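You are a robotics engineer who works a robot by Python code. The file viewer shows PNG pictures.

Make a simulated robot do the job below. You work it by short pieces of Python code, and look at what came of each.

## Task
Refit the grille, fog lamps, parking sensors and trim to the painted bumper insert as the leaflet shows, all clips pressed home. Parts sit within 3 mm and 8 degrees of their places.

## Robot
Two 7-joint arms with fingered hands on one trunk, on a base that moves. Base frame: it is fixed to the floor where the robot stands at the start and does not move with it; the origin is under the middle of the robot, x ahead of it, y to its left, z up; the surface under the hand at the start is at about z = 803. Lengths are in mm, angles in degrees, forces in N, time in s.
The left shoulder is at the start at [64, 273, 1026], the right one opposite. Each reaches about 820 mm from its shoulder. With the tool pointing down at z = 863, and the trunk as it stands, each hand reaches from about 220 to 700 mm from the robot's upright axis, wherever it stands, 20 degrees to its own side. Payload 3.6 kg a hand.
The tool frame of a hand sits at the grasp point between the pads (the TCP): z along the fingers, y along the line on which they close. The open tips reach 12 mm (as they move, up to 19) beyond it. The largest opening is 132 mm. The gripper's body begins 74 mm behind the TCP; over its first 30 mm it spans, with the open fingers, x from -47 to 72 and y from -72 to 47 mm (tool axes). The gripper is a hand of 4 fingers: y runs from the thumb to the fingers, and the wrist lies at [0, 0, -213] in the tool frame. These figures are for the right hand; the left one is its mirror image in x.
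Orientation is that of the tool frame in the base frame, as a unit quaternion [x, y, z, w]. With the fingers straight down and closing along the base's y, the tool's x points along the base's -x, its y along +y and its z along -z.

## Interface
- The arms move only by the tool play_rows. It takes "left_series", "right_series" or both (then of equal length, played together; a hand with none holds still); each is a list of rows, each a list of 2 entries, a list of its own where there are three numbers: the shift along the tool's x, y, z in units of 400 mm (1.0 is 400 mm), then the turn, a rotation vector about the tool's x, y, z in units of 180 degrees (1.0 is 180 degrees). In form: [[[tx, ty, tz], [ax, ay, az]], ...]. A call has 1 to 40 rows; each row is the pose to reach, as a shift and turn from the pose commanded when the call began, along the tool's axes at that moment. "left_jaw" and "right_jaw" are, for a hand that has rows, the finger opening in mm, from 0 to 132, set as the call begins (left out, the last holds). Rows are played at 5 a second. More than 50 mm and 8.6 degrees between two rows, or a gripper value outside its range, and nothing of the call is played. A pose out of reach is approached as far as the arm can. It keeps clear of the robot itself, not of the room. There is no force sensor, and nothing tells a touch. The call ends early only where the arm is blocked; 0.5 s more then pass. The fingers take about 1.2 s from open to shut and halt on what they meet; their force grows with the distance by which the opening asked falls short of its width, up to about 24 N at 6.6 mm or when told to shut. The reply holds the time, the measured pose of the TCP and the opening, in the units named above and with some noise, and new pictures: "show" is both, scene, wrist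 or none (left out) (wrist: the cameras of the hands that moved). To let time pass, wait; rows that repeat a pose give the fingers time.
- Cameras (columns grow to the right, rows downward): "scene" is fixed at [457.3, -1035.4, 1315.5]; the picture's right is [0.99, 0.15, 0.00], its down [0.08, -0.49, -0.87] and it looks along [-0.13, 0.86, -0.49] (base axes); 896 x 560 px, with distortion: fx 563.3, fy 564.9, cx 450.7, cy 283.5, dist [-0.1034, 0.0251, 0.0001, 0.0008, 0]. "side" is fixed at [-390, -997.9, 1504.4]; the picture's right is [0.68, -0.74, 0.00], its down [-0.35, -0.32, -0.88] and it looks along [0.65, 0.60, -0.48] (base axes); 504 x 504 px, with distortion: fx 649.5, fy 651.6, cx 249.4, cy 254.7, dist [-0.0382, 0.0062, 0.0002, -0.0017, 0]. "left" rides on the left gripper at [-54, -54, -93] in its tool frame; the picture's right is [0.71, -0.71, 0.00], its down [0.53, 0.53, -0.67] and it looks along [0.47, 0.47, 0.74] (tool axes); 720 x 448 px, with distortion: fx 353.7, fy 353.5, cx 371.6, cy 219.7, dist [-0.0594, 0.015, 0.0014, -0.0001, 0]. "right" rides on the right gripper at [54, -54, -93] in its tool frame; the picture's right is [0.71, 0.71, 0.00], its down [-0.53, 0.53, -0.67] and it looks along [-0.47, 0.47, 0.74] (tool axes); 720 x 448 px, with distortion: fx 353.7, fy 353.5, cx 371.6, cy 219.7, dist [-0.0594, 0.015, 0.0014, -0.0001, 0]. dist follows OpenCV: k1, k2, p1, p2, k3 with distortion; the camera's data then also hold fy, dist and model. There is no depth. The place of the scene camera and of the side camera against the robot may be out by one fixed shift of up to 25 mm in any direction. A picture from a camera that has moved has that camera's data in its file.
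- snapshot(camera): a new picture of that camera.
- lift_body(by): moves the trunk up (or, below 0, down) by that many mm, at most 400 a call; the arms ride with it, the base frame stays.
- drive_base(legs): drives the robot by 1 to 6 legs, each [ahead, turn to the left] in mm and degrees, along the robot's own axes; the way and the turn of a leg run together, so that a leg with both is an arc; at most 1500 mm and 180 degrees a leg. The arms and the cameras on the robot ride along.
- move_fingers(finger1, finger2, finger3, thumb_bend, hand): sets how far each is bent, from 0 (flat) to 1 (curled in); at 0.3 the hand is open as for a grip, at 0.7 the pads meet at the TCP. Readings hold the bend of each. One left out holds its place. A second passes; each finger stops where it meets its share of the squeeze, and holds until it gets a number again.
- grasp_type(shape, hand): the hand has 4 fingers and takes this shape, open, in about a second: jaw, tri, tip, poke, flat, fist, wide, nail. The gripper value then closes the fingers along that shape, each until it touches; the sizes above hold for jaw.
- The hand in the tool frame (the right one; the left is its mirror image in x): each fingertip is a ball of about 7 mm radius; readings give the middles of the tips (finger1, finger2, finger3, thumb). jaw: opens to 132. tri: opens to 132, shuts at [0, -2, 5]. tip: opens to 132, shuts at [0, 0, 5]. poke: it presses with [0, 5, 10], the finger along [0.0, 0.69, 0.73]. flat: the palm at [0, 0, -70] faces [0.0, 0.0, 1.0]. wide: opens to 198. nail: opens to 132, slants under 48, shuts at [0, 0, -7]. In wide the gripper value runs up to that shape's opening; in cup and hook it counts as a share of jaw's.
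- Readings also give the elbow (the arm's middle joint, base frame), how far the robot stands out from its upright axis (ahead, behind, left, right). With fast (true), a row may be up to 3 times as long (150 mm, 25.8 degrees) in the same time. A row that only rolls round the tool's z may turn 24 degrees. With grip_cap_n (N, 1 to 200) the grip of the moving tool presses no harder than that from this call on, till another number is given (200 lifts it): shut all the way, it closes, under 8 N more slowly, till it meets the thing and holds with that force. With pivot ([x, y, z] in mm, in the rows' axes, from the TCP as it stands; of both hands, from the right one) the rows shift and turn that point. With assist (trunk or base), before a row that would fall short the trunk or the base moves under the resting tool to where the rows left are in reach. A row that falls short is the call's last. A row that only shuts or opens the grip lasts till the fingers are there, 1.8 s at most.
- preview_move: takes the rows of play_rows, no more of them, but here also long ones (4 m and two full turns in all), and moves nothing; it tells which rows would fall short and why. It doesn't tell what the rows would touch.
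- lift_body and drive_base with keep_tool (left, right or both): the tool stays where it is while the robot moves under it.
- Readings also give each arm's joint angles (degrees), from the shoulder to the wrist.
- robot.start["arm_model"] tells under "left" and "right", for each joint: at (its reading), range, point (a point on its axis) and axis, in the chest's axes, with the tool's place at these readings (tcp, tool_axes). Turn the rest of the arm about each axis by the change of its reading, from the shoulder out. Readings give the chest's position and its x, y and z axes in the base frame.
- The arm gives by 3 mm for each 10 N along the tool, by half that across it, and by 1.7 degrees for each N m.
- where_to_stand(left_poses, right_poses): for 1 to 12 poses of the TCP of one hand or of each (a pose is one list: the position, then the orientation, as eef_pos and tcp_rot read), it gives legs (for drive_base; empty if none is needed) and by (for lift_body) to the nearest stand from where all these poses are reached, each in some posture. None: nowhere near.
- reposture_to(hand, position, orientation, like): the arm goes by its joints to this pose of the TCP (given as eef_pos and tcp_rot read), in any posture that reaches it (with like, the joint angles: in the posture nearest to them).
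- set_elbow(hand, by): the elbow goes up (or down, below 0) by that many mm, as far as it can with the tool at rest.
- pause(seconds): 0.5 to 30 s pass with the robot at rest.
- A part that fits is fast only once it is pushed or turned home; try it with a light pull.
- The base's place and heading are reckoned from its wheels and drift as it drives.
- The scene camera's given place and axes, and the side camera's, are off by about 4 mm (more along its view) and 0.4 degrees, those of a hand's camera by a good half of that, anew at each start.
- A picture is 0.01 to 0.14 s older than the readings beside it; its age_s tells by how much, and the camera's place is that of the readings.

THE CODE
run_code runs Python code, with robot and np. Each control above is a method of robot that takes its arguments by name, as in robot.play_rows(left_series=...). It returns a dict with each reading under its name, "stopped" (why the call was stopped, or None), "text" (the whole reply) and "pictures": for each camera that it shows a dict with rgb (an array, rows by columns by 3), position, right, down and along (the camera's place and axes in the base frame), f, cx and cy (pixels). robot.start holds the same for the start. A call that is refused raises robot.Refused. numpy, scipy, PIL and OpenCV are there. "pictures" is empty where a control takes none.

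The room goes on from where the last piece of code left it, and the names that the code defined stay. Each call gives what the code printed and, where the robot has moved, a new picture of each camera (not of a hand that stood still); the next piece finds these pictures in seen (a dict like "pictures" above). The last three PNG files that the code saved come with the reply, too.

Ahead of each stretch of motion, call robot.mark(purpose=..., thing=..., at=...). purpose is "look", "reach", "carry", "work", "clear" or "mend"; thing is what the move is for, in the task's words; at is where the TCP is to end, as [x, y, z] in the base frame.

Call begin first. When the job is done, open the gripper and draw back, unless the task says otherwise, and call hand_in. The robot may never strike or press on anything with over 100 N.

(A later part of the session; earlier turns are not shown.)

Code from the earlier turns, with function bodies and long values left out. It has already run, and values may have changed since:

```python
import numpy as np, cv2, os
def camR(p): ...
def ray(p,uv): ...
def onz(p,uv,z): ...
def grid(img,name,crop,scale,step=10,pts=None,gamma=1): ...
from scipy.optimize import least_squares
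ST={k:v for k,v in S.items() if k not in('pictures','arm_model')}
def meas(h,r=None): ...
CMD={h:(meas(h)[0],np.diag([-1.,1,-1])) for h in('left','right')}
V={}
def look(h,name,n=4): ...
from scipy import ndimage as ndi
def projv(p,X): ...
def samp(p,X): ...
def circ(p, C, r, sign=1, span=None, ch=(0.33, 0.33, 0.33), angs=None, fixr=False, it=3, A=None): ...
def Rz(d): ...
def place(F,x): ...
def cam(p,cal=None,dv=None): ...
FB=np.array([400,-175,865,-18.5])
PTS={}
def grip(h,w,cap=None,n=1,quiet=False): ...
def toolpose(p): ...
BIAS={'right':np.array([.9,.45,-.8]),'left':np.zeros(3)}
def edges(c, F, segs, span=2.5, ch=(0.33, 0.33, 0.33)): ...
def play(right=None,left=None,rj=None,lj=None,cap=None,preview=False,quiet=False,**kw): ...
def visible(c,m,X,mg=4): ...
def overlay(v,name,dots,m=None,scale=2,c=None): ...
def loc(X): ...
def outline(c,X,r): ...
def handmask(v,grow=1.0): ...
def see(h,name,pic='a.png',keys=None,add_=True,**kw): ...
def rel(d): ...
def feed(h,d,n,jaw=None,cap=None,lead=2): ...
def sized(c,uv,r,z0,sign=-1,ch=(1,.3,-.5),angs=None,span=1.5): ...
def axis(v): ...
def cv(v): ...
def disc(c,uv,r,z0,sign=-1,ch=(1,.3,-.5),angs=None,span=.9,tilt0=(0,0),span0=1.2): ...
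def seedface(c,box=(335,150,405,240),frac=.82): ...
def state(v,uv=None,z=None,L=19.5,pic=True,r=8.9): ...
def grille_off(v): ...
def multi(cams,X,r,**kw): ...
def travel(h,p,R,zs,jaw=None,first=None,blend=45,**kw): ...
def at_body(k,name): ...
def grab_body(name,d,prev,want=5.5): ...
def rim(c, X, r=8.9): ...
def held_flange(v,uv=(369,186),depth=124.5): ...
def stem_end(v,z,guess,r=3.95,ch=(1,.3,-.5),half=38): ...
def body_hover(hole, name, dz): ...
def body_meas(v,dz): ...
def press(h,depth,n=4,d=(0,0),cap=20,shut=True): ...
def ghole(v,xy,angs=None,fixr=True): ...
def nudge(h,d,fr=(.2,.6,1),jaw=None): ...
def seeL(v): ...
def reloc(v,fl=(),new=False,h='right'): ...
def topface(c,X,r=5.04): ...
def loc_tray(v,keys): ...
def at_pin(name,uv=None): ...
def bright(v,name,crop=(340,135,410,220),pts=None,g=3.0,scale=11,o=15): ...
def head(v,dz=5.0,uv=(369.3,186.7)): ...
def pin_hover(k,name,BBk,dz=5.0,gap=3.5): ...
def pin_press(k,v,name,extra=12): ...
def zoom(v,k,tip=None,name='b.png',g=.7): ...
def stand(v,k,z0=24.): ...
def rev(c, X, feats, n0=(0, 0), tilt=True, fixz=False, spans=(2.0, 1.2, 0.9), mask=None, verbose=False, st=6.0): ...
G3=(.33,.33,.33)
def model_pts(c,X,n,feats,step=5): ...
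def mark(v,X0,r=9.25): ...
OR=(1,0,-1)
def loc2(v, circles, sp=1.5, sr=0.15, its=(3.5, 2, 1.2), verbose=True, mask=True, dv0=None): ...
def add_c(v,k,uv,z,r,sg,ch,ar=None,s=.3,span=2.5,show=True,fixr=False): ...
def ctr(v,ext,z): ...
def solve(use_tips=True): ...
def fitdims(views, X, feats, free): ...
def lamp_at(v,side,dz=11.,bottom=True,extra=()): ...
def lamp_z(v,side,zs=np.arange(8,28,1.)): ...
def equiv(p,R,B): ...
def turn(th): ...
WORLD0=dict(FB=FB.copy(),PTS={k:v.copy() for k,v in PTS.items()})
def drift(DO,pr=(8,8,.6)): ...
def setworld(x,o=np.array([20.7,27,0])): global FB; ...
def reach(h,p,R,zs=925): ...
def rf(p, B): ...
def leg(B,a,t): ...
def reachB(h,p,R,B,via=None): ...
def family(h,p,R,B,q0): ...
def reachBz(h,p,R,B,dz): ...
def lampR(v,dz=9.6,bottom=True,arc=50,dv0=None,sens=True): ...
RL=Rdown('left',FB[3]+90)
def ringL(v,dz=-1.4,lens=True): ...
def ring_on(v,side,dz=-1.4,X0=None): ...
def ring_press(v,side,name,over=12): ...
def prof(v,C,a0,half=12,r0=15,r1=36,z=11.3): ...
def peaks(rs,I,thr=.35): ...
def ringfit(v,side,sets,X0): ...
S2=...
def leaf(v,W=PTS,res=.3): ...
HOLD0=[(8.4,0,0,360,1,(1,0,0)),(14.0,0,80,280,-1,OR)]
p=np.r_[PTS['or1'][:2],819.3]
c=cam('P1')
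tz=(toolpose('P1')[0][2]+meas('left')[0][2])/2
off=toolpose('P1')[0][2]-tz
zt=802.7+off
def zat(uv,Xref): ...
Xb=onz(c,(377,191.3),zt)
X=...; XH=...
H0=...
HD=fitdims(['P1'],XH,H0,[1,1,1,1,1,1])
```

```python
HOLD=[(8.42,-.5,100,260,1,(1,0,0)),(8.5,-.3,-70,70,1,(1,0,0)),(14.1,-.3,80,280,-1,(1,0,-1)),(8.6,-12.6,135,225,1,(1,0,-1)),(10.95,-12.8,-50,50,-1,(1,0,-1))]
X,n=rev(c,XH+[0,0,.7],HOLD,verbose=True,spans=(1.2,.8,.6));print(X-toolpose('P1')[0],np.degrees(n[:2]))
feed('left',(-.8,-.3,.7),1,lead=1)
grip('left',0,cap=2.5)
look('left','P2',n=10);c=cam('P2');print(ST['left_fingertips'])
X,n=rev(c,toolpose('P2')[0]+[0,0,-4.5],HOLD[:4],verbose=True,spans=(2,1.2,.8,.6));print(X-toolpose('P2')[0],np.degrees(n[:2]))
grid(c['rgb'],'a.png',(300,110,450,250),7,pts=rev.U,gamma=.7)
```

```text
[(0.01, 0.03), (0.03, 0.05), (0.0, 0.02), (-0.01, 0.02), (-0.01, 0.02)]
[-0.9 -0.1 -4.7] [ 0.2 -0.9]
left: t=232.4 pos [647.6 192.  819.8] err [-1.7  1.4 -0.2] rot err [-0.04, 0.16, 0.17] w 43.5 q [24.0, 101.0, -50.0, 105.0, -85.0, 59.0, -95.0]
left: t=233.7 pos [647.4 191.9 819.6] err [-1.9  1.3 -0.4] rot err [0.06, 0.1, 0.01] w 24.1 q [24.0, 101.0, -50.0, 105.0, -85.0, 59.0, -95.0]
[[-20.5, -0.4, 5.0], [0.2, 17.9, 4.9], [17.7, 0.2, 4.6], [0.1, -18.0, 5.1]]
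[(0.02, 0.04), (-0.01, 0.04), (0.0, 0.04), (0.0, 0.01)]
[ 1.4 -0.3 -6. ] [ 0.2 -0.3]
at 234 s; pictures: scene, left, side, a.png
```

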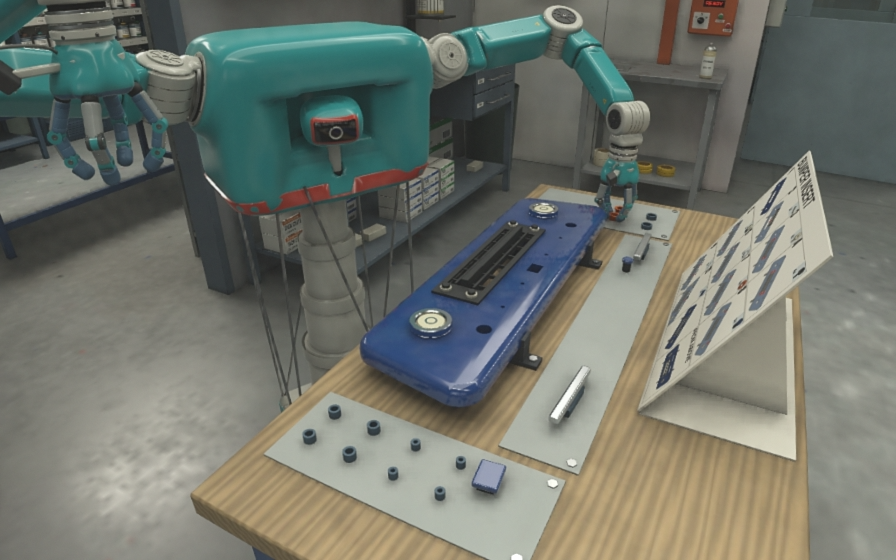

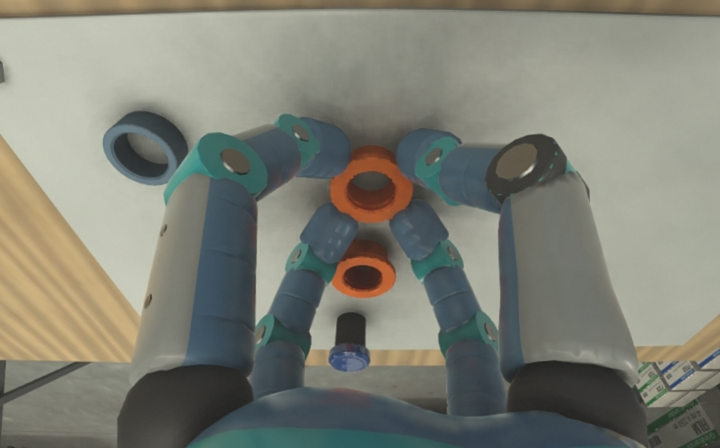

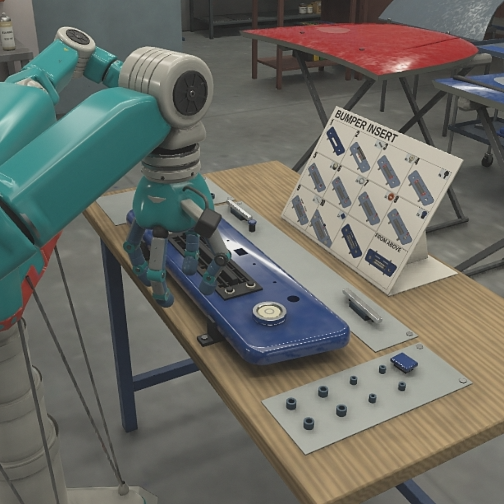

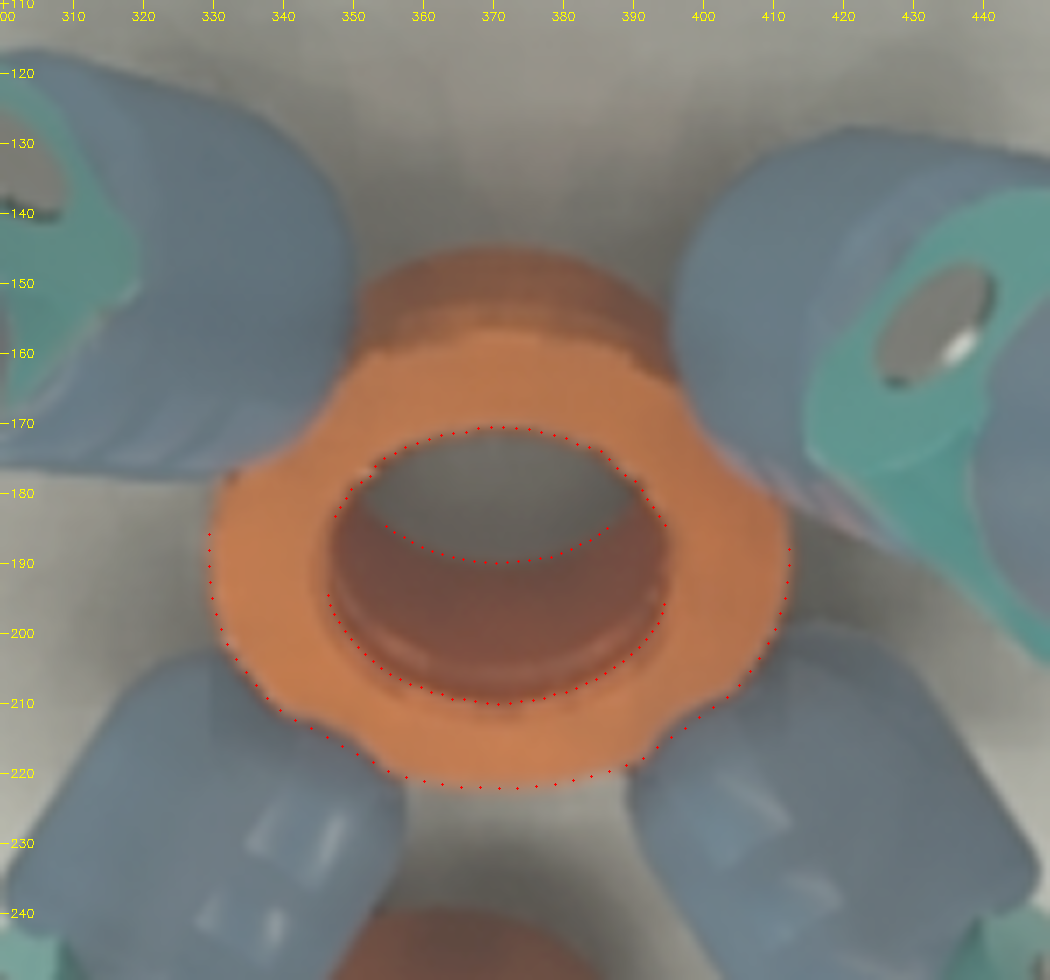

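```python
p=place(FB,(74,205.3,4+18.8))-[1.4,-.3,0]
robot.mark(purpose='carry',thing='sensor holder 1',at=p.tolist())
c0=CMD['left'];play(left=[(c0[0]+[0,0,dz],c0[1]) for dz in(3,8)])
HF=[HOLD[0],HOLD[1],(14.1,-.3,80,112,-1,(1,0,-1)),(14.1,-.3,-112,-80,-1,(1,0,-1)),(14.1,-.3,162,198,-1,(1,0,-1)),HOLD[3],(10.95,-12.8,-35,35,-1,(1,0,-1))]
def inhand(v,d0,feats=HF,**kw):
    c=cv(v);A=axis(v);X,n=rev(c,A+d0,feats,verbose=True,spans=(2,1.2,.8,.6),**kw);print(v,'in hand',np.round(X-A,2).tolist(),'lean',np.round(np.degrees(Rz(FB[3]).T@n)[:2],1).tolist());return X,n
X,n=inhand('P2',[1.4,-.3,-6]);d2=X-axis('P2')
look('left','P3',n=6);X,n=inhand('P3',[1.4,-.3,-6]);d3=X-axis('P3');print(ST['left_fingertips'])
grid(cv('P3')['rgb'],'a.png',(300,110,450,250),7,pts=rev.U,gamma=.7)
```

```text
left: t=234.5 pos [647.5 191.5 828.7] err [-1.8  0.9  0.7] rot err [0.06, 0.1, 0.01] w 24.1 q [24.0, 102.0, -50.0, 105.0, -85.0, 60.0, -95.0]
[(0.02, 0.05), (0.01, 0.05), (-0.01, 0.04), (0.04, 0.01), (-0.01, 0.03), (-0.01, 0.02), (-0.02, 0.01)]
P2 in hand [1.42, -0.21, -6.08] lean [0.3, -0.3]
[(0.03, 0.05), (0.04, 0.08), (-0.07, 0.02), (-0.04, 0.04), (0.02, 0.01), (-0.02, 0.01), (-0.02, 0.01)]
P3 in hand [1.35, -0.23, -6.02] lean [0.2, -0.9]
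[[-20.5, -0.4, 5.0], [0.2, 17.9, 4.9], [17.7, 0.2, 4.6], [0.1, -18.0, 5.1]]
at 235 s; pictures: scene, left, side, a.png
```

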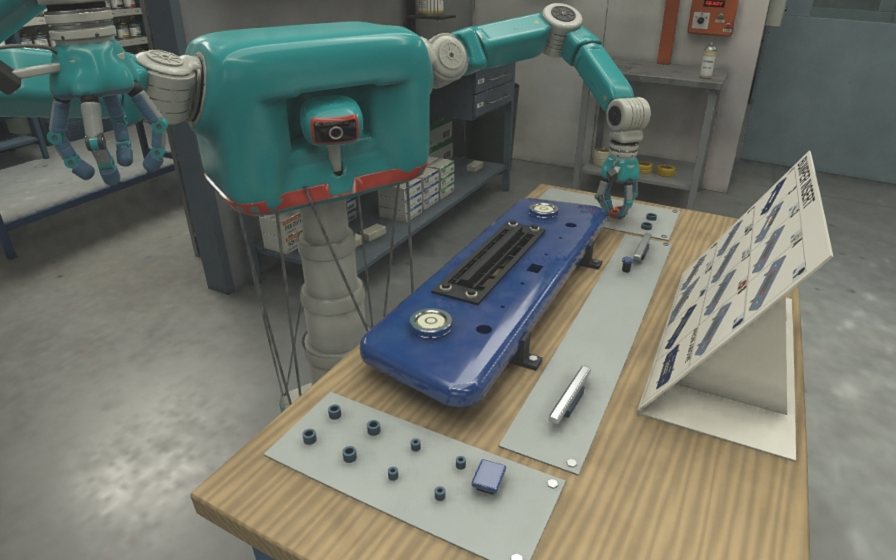

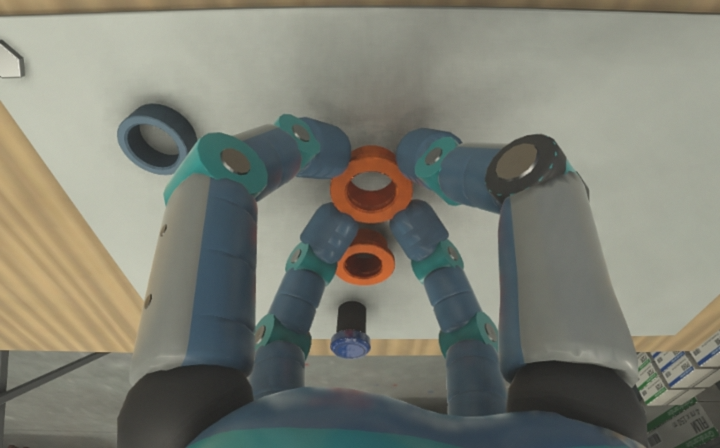

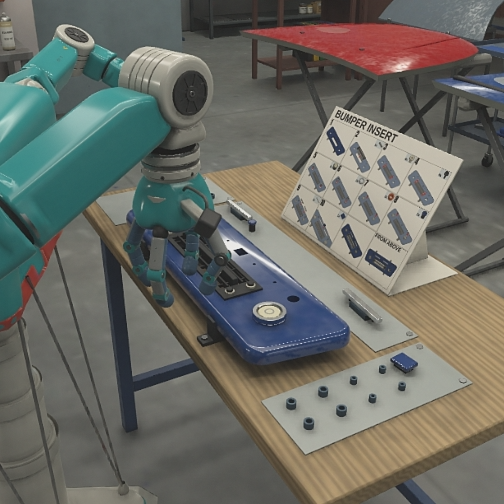

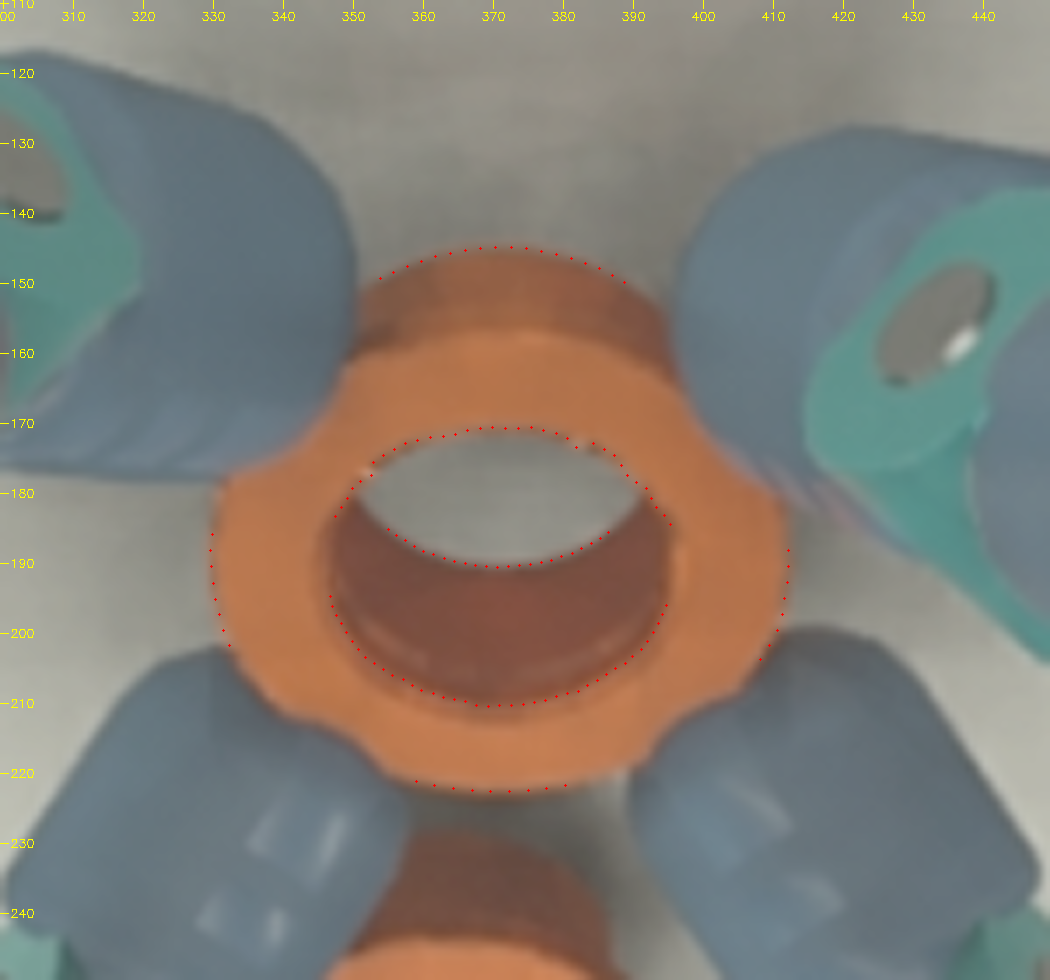

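```python
travel('left',p-[-1.6,.8,-.5],RL,902,blend=25,v=38)
look('left','P4',n=10);c=cam('P4');print(ST['left_fingertips'])
a=np.arange(0,6.3,.12);rg=np.c_[np.cos(a),np.sin(a),0*a]
grid(c['rgb'],'a.png',(300,110,450,250),7,pts=projv(c,place(FB,(74,205.3,0)+11.32*rg)),gamma=.6)
overlay('P4','b.png',place(FB,np.r_[(5.9,235.2,11.3)+9.03*rg,(5.9,235.2,13)+22.8*rg,(74,205.3,0)+11.3*rg]))
```

```text
left: t=237.1 pos [538.    9.6 881.2] err [-2.5 -0.2 -0.8] rot err [-0.04, 0.16, 0.11] w 24.6 q [46.0, 78.0, -47.0, 121.0, -97.0, 88.0, -57.0]
[[-20.5, -0.4, 5.0], [0.2, 17.9, 4.9], [17.7, 0.2, 4.6], [0.1, -18.0, 5.1]]
at 237 s; pictures: scene, left, side, a.png, b.png
```

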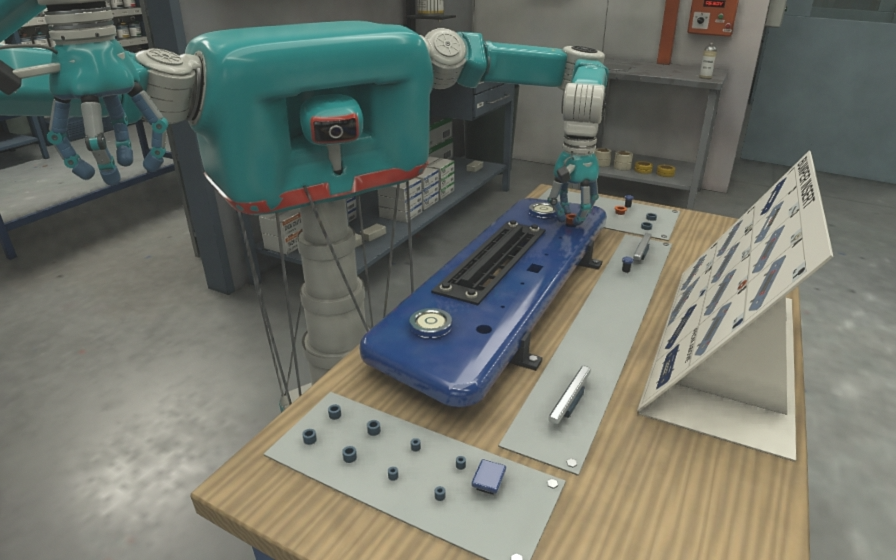

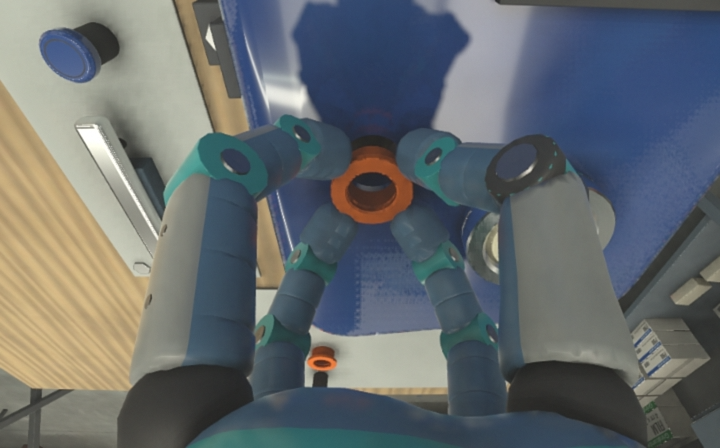

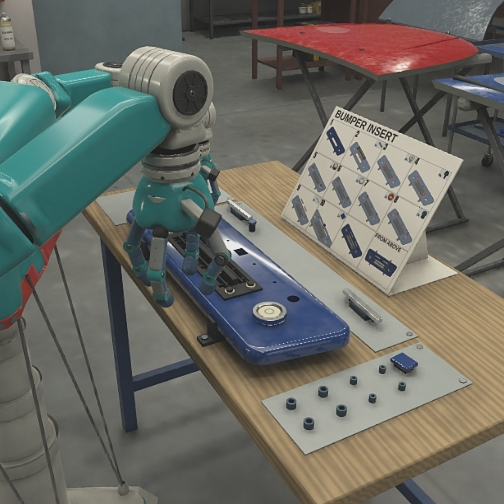

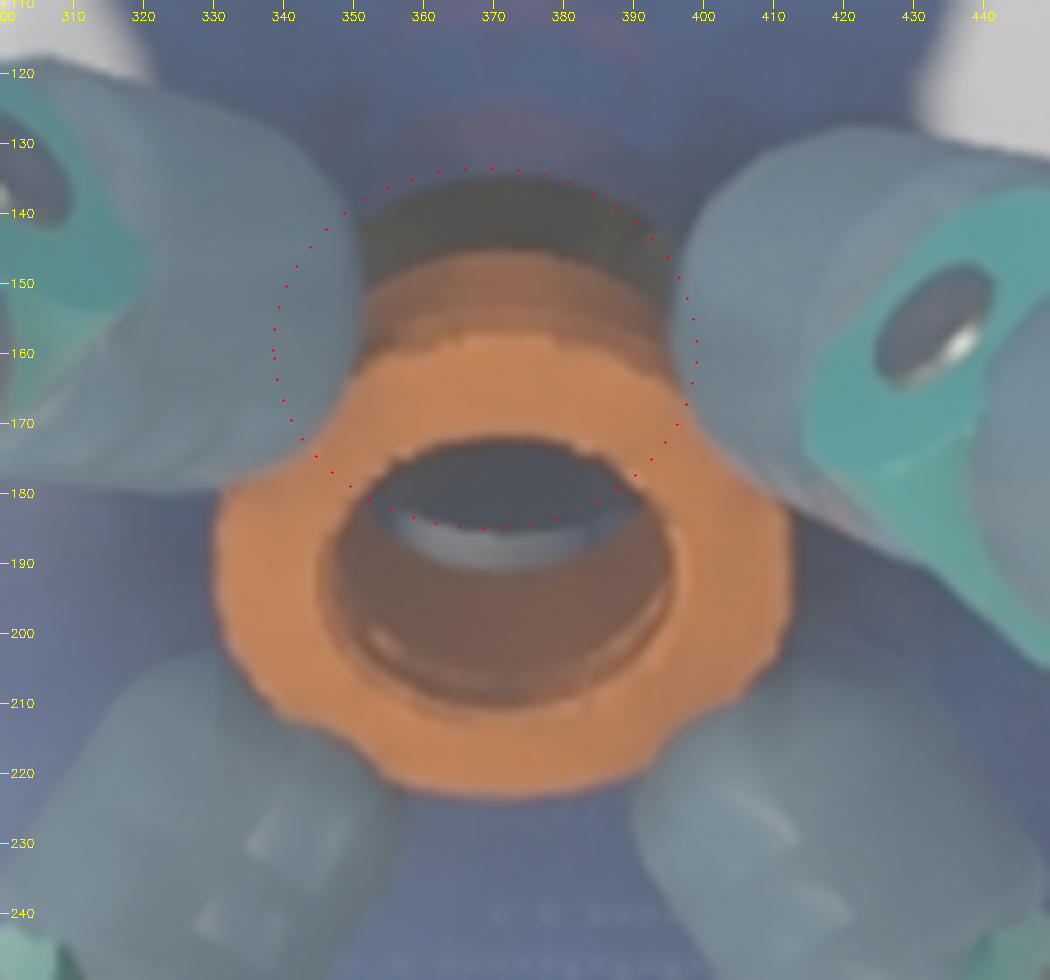

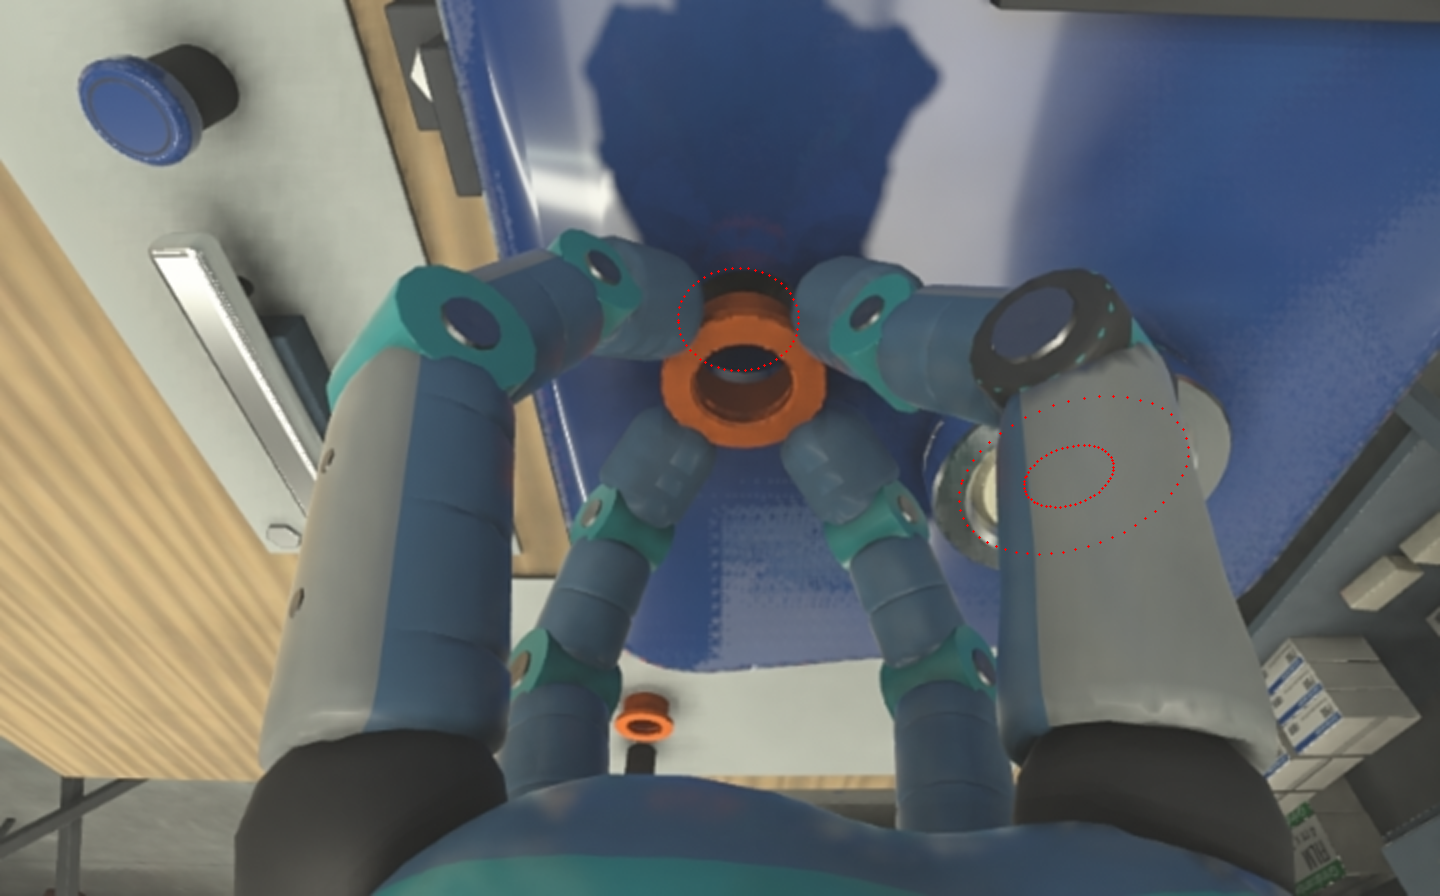

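```python
def loc3(v,circles,lines=(),sp=.8,sr=.1,its=(2.,1.2,.8),verbose=True,dv0=None):
    # circles: (centre,r,sign,ch,(a0,a1)); lines: (p0,p1,normal,sign,ch), all in the bumper frame, no mask
    dv=np.zeros(6) if dv0 is None else dv0
    for span in its:
        c=cam(v,dv=dv);ob=[];ol=[]
        for X,r,sg,ch,ar in circles:
            X=place(FB,X);az=np.degrees(np.arctan2(*(c['position']-X)[1::-1]));an=az+np.arange(*(ar or(0,360)),min(6.,45/r))
            circ(c,X,r,sign=sg,ch=ch,angs=an,span=min(span,r*.8),it=1,fixr=True);ob.append((X,r,projv(c,circ.pts)))
        for p0,p1,nr,sg,ch in lines:
            p0,p1,nr=map(lambda a:np.array(a,float),(p0,p1,nr));Ls=np.linspace(p0,p1,5);Pm=(Ls[1:]+Ls[:-1])/2
            o=edges(c,FB,[(a,b,nr,sg) for a,b in zip(Ls[:-1],Ls[1:])],span=span,ch=ch);ol.append((p0,nr,projv(c,place(FB,Pm+o[:,None]*nr))))
        def f(d,each=False):
            c=cam(v,dv=d);o=[(np.linalg.norm((onz(c,U,X[2])-X)[:,:2],axis=1)-r) for X,r,U in ob]
            o+=[(np.array([loc(q) for q in onz(c,U,FB[2]+p0[2])])-p0)@nr for p0,nr,U in ol]
            if each: return o
            return np.r_[np.concatenate([q/.15/np.sqrt(max(2,len(q)/12)) for q in o]),d[:3]/sp,d[3:]/sr]
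        dv=least_squares(f,dv,loss='soft_l1',f_scale=.7).x
    V[v]['dv']=dv;c=cv(v);loc3.U=np.concatenate([o[2] for o in ob+ol])
    if verbose: print(v,'dv',np.round(Rz(FB[3]).T@camR(c)@dv[:3],2).tolist(),np.round(dv[3:],2).tolist(),[(len(q),round(float(np.median(q)),2),round(float(np.median(abs(q-np.median(q)))),2)) for q in f(dv,True)])
    return c
def holder_at(v,side,d0,lines=(),near=38,far=25,extra=(),dv0=None,feats=None):
    H=(74,205.3*side,0);cs=([(H,11.32,1,(-.5,0,1),(-near,near))] if near else [])+([(H,11.32,1,G3,(180-far,180+far))] if far else [])+list(extra)
    c=loc3(v,cs,lines,dv0=dv0);X,n=inhand(v,d0,feats or HF);b=loc(X-13*n)
    print('top',loc(X),'bottom',b,'off',np.round(b[:2]-H[:2],2).tolist(),'axis',loc(axis(v)))
    grid(c['rgb'],'a.png',(300,110,450,250),7,pts=np.r_[loc3.U,rev.U],gamma=.6);return b
b=holder_at('P4',1,d3)
GE=[((-20,151.86,4.6),(30,151.86,4.6),(0,1,0),1,(-.5,0,1))]
b=holder_at('P4',1,d3,lines=GE)
grid(cv('P4')['rgb'],'b.png',(470,0,720,40),5,pts=loc3.U,gamma=.6)
```

```text
P4 dv [1.15, -0.19, -0.26] [0.01, -0.02, -0.01] [(20, 0.01, 0.03), (12, 0.01, 0.05)]
[(-0.01, 0.03), (-0.04, 0.05), (-0.04, 0.03), (0.03, 0.05), (0.02, 0.01), (0.02, 0.01), (0.03, 0.02)]
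P4 in hand [1.24, -0.02, -5.68] lean [-0.1, -0.6]
top [ 74.3 206.5  17.7] bottom [ 74.3 206.6   4.7] off [0.27, 1.3] axis [ 73.1 206.1  23.4]
P4 dv [1.14, -0.14, -0.34] [0.01, -0.03, 0.01] [(20, -0.0, 0.03), (12, -0.0, 0.05), (4, -0.01, 0.02)]
[(-0.01, 0.03), (-0.04, 0.05), (-0.04, 0.03), (0.03, 0.05), (0.02, 0.01), (0.02, 0.01), (0.03, 0.02)]
P4 in hand [1.24, -0.02, -5.68] lean [-0.1, -0.6]
top [ 74.3 206.5  17.7] bottom [ 74.3 206.7   4.7] off [0.27, 1.35] axis [ 73.1 206.1  23.3]
at 237 s; pictures: a.png, b.png
```

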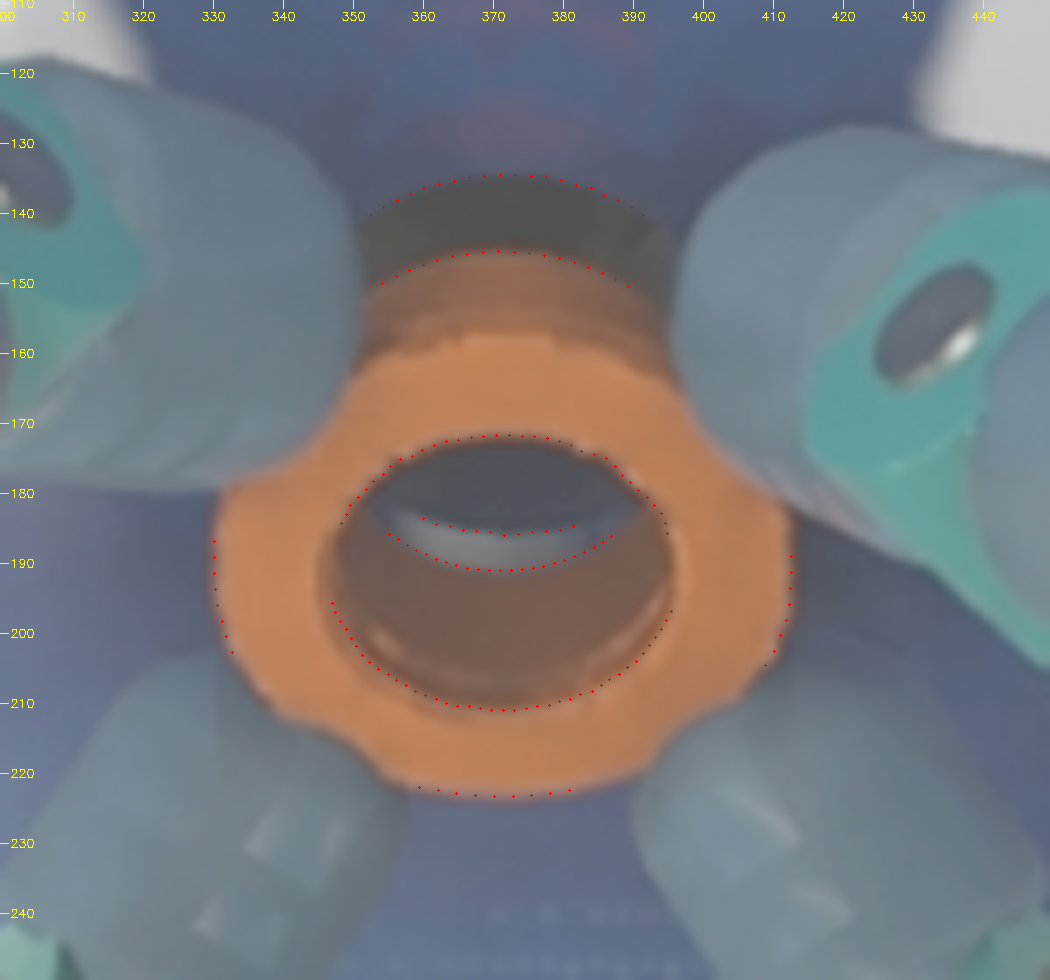

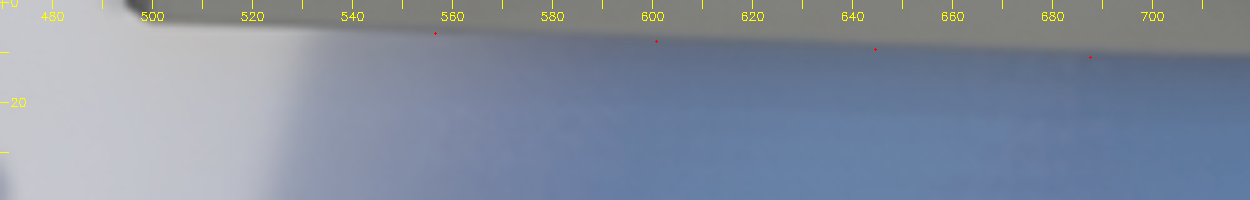

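```python
nudge('left',(-.25,-1.1,-3.7))
look('left','P5',n=8);b=holder_at('P5',1,d3,lines=GE,far=0,near=35)
```

```text
left: t=238.2 pos [537.8  11.1 878.1] err [-2.1  2.2 -0.2] rot err [-0.04, 0.16, 0.11] w 23.6 q [45.0, 78.0, -47.0, 121.0, -97.0, 87.0, -57.0]
P5 dv [-0.28, -0.94, -1.74] [0.02, -0.01, 0.03] [(18, -0.02, 0.06), (4, -0.03, 0.01)]
[(-0.01, 0.04), (-0.02, 0.05), (-0.04, 0.03), (0.01, 0.04), (0.04, 0.01), (-0.0, 0.01), (0.02, 0.02)]
P5 in hand [1.28, -0.02, -5.97] lean [1.4, 0.4]
top [ 74.6 206.4  12.1] bottom [ 74.3 206.3  -0.9] off [0.32, 0.99] axis [ 73.4 206.   18. ]
at 238 s; pictures: scene, left, side, a.png
```

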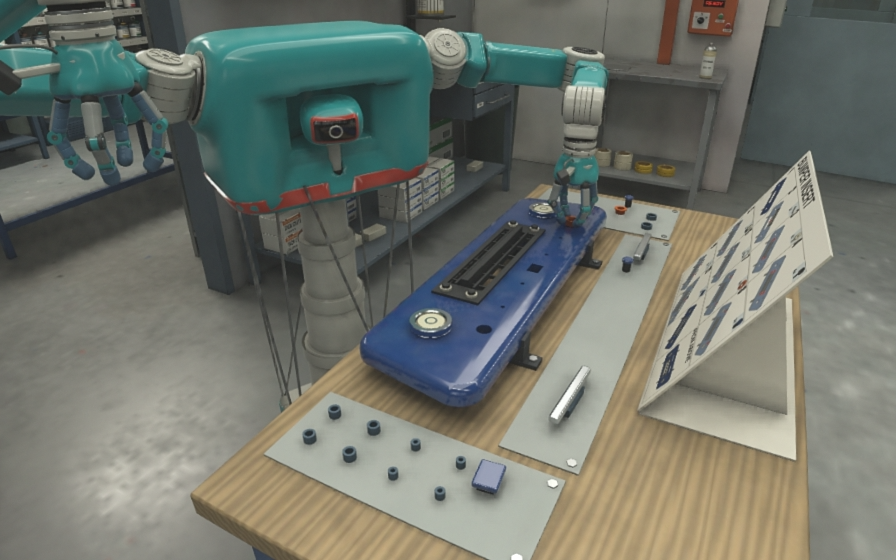

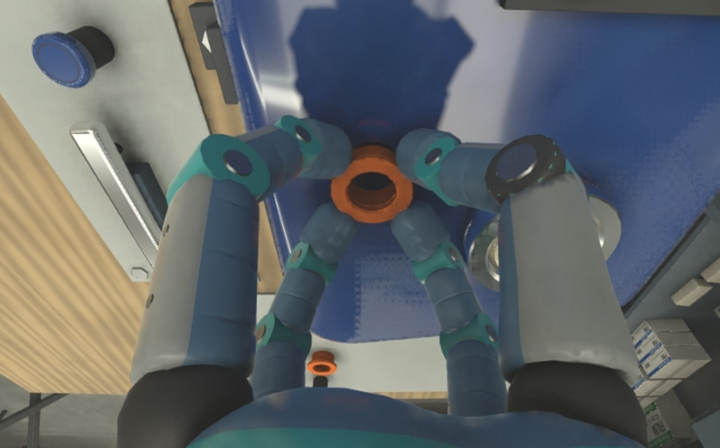

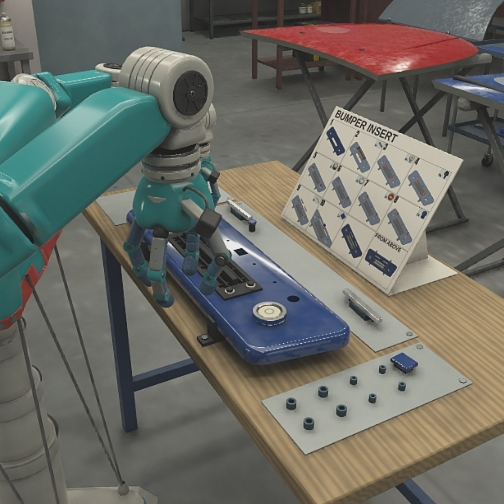

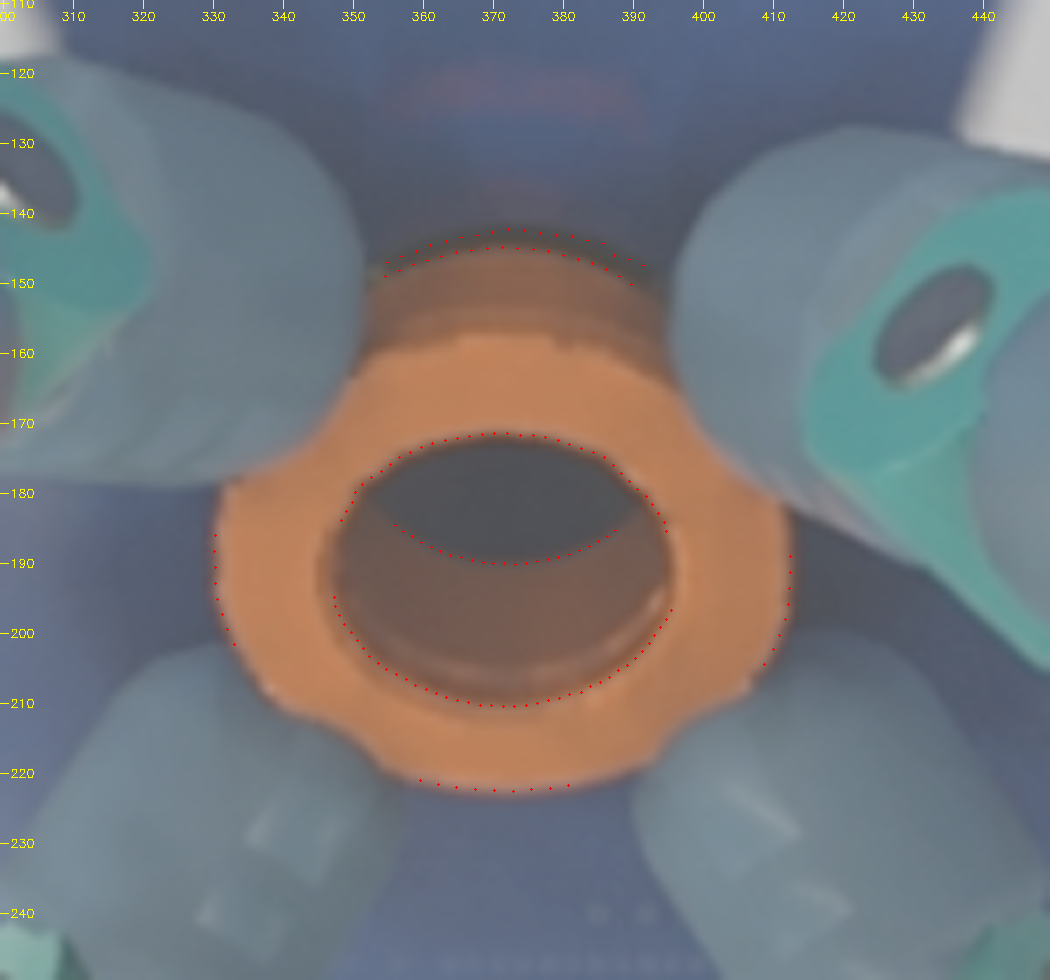

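```python
def track(v0,v1,feats,w=12,sp=1.5,sr=.08,verbose=True):
    # feats: (pixel in v0, z of the plane it lies on); v0 is localised already
    c0=cv(v0);c1=cam(v1);Xs=[];Us=[];dv=np.zeros(6)
    I0=cv2.GaussianBlur(V[v0]['rgb'].astype(np.float32),(0,0),.7);I1=cv2.GaussianBlur(V[v1]['rgb'].astype(np.float32),(0,0),.7)
    for it in range(2):
        c1=cam(v1,dv=dv);Xs=[];Us=[]
        for uv,z,*ww in feats:
            h=ww[0] if ww else w;g=np.mgrid[-h:h+1,-h:h+1].reshape(2,-1).T+np.array(uv,float);g=g[(g[:,0]>1)&(g[:,0]<718)&(g[:,1]>1)&(g[:,1]<446)];P=onz(c0,g,z);q=projv(c1,P)
            S=lambda I,u:cv2.remap(I,u[:,0].astype(np.float32)[None],u[:,1].astype(np.float32)[None],cv2.INTER_LINEAR)[0] if 0 else np.c_[[ndi.map_coordinates(I[...,k],[u[:,1],u[:,0]],order=1,mode='nearest') for k in range(3)]].T
            a=S(I0,g);a=(a-a.mean(0))/a.std()
            def f(d): b=S(I1,q+d);b=(b-b.mean(0))/b.std();return (a-b).ravel()
            d0=min(((x,y) for x in range(-4,5,2) for y in range(-4,5,2)),key=lambda d:(f(np.array(d))**2).sum()) if it==0 else (0,0)
            s=least_squares(f,np.array(d0,float)+.01,diff_step=None,x_scale=1,jac=lambda d:np.c_[[(f(d+e)-f(d-e))/.5 for e in np.eye(2)*.25]].T)
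            X=onz(c0,uv,z);Xs.append(X);Us.append(projv(c1,X)[0]+s.x)
        s=least_squares(lambda d:np.r_[((projv(cam(v1,dv=d),Xs)-Us)/.2).ravel(),d[:3]/sp,(d[3:]-V[v0]['dv'][3:])/sr],dv,loss='soft_l1');dv=s.x
    V[v1]['dv']=dv
    if verbose: print(v1,'res',np.round(projv(cv(v1),Xs)-Us,1).tolist(),'rot',np.round(dv[3:],2).tolist(),'step',np.round(loc(axis(v1))-loc(axis(v0)),2).tolist(),'axis',loc(axis(v1)))
FT=[((68,55),825.5,22),((322,358),815,14),((497,5),FB[2]+4.6,5),((142,268),806,8),((210,36),811,12),((95,125),819,14),((474,250),FB[2]+12,8)]
track('P4','P5',FT)
X,n=inhand('P5',d3);b=loc(X-13*n);print(loc(X),b,b[:2]-[74,205.3])
```

```text
P5 res [[0.1, 0.0], [0.1, -0.2], [0.0, -0.3], [-0.3, 0.1], [0.6, 0.0], [-0.0, 0.0], [-0.5, 1.2]] rot [-0.07, 0.01, 0.04] step [0.36, -0.36, -4.06] axis [ 73.4 205.8  19.3]
[(-0.01, 0.04), (-0.02, 0.05), (-0.04, 0.03), (0.01, 0.04), (0.04, 0.01), (-0.0, 0.01), (0.02, 0.02)]
P5 in hand [1.28, -0.01, -5.97] lean [1.4, 0.3]
[ 74.6 206.2  13.3] [ 74.3 206.1   0.3] [0.3 0.8]
at 238 s; pictures: none, as the robot has not moved
```

```python
nudge('left',(-.45,-.75,-4.0),fr=(0,.3,.65,1))
look('left','P6',n=8);track('P4','P6',FT);print(ST['left_fingertips'])
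X,n=inhand('P6',d3,HF[:6]);b=loc(X-13*n);print(loc(X),b,b[:2]-[74,205.3])
grid(cv('P6')['rgb'],'a.png',(300,110,450,250),7,pts=np.r_[rev.U,outline(cv('P6'),place(FB,(74,205.3,0)),11.32)],gamma=.6)
```

```text
left: t=239.5 pos [536.7   9.9 874.3] err [-2.5  1.6 -0. ] rot err [-0.04, 0.16, 0.11] w 24.0 q [45.0, 77.0, -48.0, 121.0, -98.0, 87.0, -56.0]
P6 res [[0.1, 0.1], [0.3, -0.1], [-0.0, -0.2], [-0.1, 0.2], [1.2, 0.0], [-0.1, -0.1], [-1.3, 4.1]] rot [-0.11, 0.08, 0.03] step [-0.22, -1.55, -8.06] axis [ 72.9 204.6  15.3]
[[-19.9, 0.4, 4.2], [0.0, 19.2, 5.4], [16.5, 0.2, 5.0], [0.2, -17.9, 4.6]]
[(-0.02, 0.04), (-0.03, 0.04), (0.0, 0.02), (0.0, 0.02), (0.04, 0.0), (0.0, 0.01)]
P6 in hand [1.42, 0.09, -5.96] lean [0.4, -0.3]
[ 74.2 205.1   9.3] [ 74.1 205.2  -3.7] [ 0.1 -0.1]
at 239 s; pictures: scene, left, side, a.png
```

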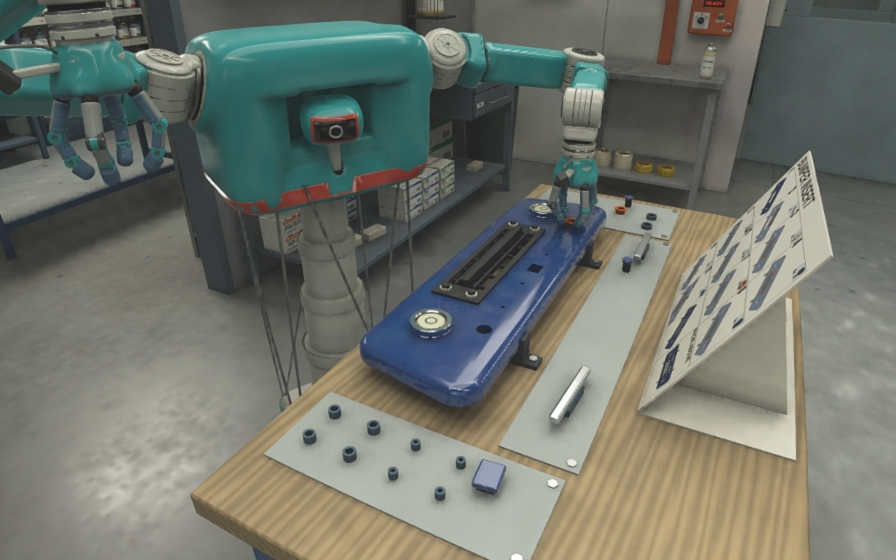

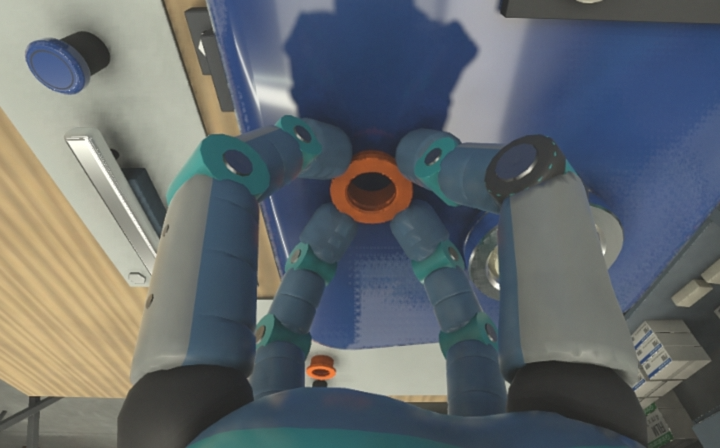

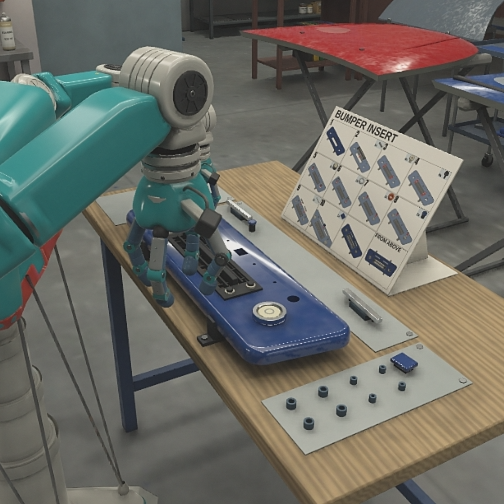

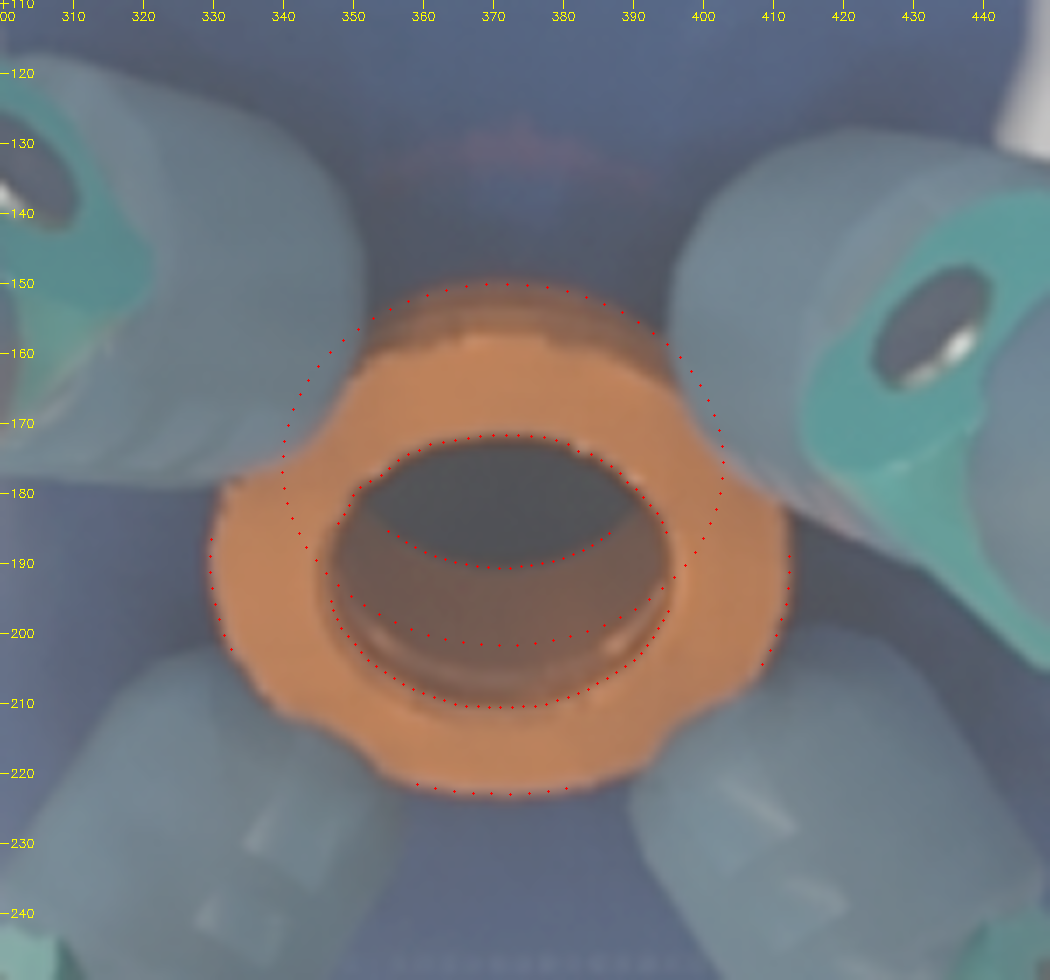

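```python
grip('left',36)
look('left','P7',n=8);track('P4','P7',FT[:6])
def holder_z(v,side,zs=np.arange(2,11,.5)):
    c=cv(v);a=np.radians(np.arange(0,360,6.));rg=np.c_[np.cos(a),np.sin(a),0*a]
    sc=[(samp(c,place(FB,(74,205.3*side,z))+r*rg)[:,0]).mean() for z in zs for r in(9.5,11.3,13.2)];z=zs[np.array(sc).reshape(-1,3).sum(1).argmax()]
    X,n=rev(c,place(FB,(74,205.3*side,z)),[HOLD[0],HOLD[1],HOLD[2],HOLD[3]],verbose=True,spans=(1.5,1,.7))
    u=projv(c,X)[0];d=ray(c,u);o=c['position'];Xc=place(FB,(74,205.3*side,0));t=((Xc-o)[:2]@d[:2])/(d[:2]@d[:2])
    print('top by size',loc(X),'if centred',loc(o+t*d),'lean',np.degrees(Rz(FB[3]).T@n)[:2],'axis',loc(axis(v)))
    grid(c['rgb'],'a.png',(300,110,450,250),7,pts=rev.U,gamma=.6);return loc(o+t*d)
t=holder_z('P7',1)
```

```text
left: t=240.5 pos [536.5   9.7 874.5] err [-2.7  1.4  0.2] rot err [0.0, 0.0, 0.11] w 35.0 q [45.0, 77.0, -47.0, 121.0, -98.0, 87.0, -56.0]
P7 res [[-0.1, 0.1], [-0.1, 0.0], [-0.1, -0.0], [1.4, 0.3], [0.9, -0.1], [-0.2, -0.1]] rot [-0.09, -0.01, -0.05] step [-0.44, -1.81, -8.11] axis [ 72.6 204.3  15.2]
[(-0.0, 0.04), (0.01, 0.05), (0.0, 0.02), (-0.01, 0.03)]
top by size [ 73.8 206.1   2.3] if centred [ 73.8 205.3   3.5] lean [ 0.2 -0.3] axis [ 72.6 204.3  15.2]
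at 240 s; pictures: scene, left, side, a.png
```

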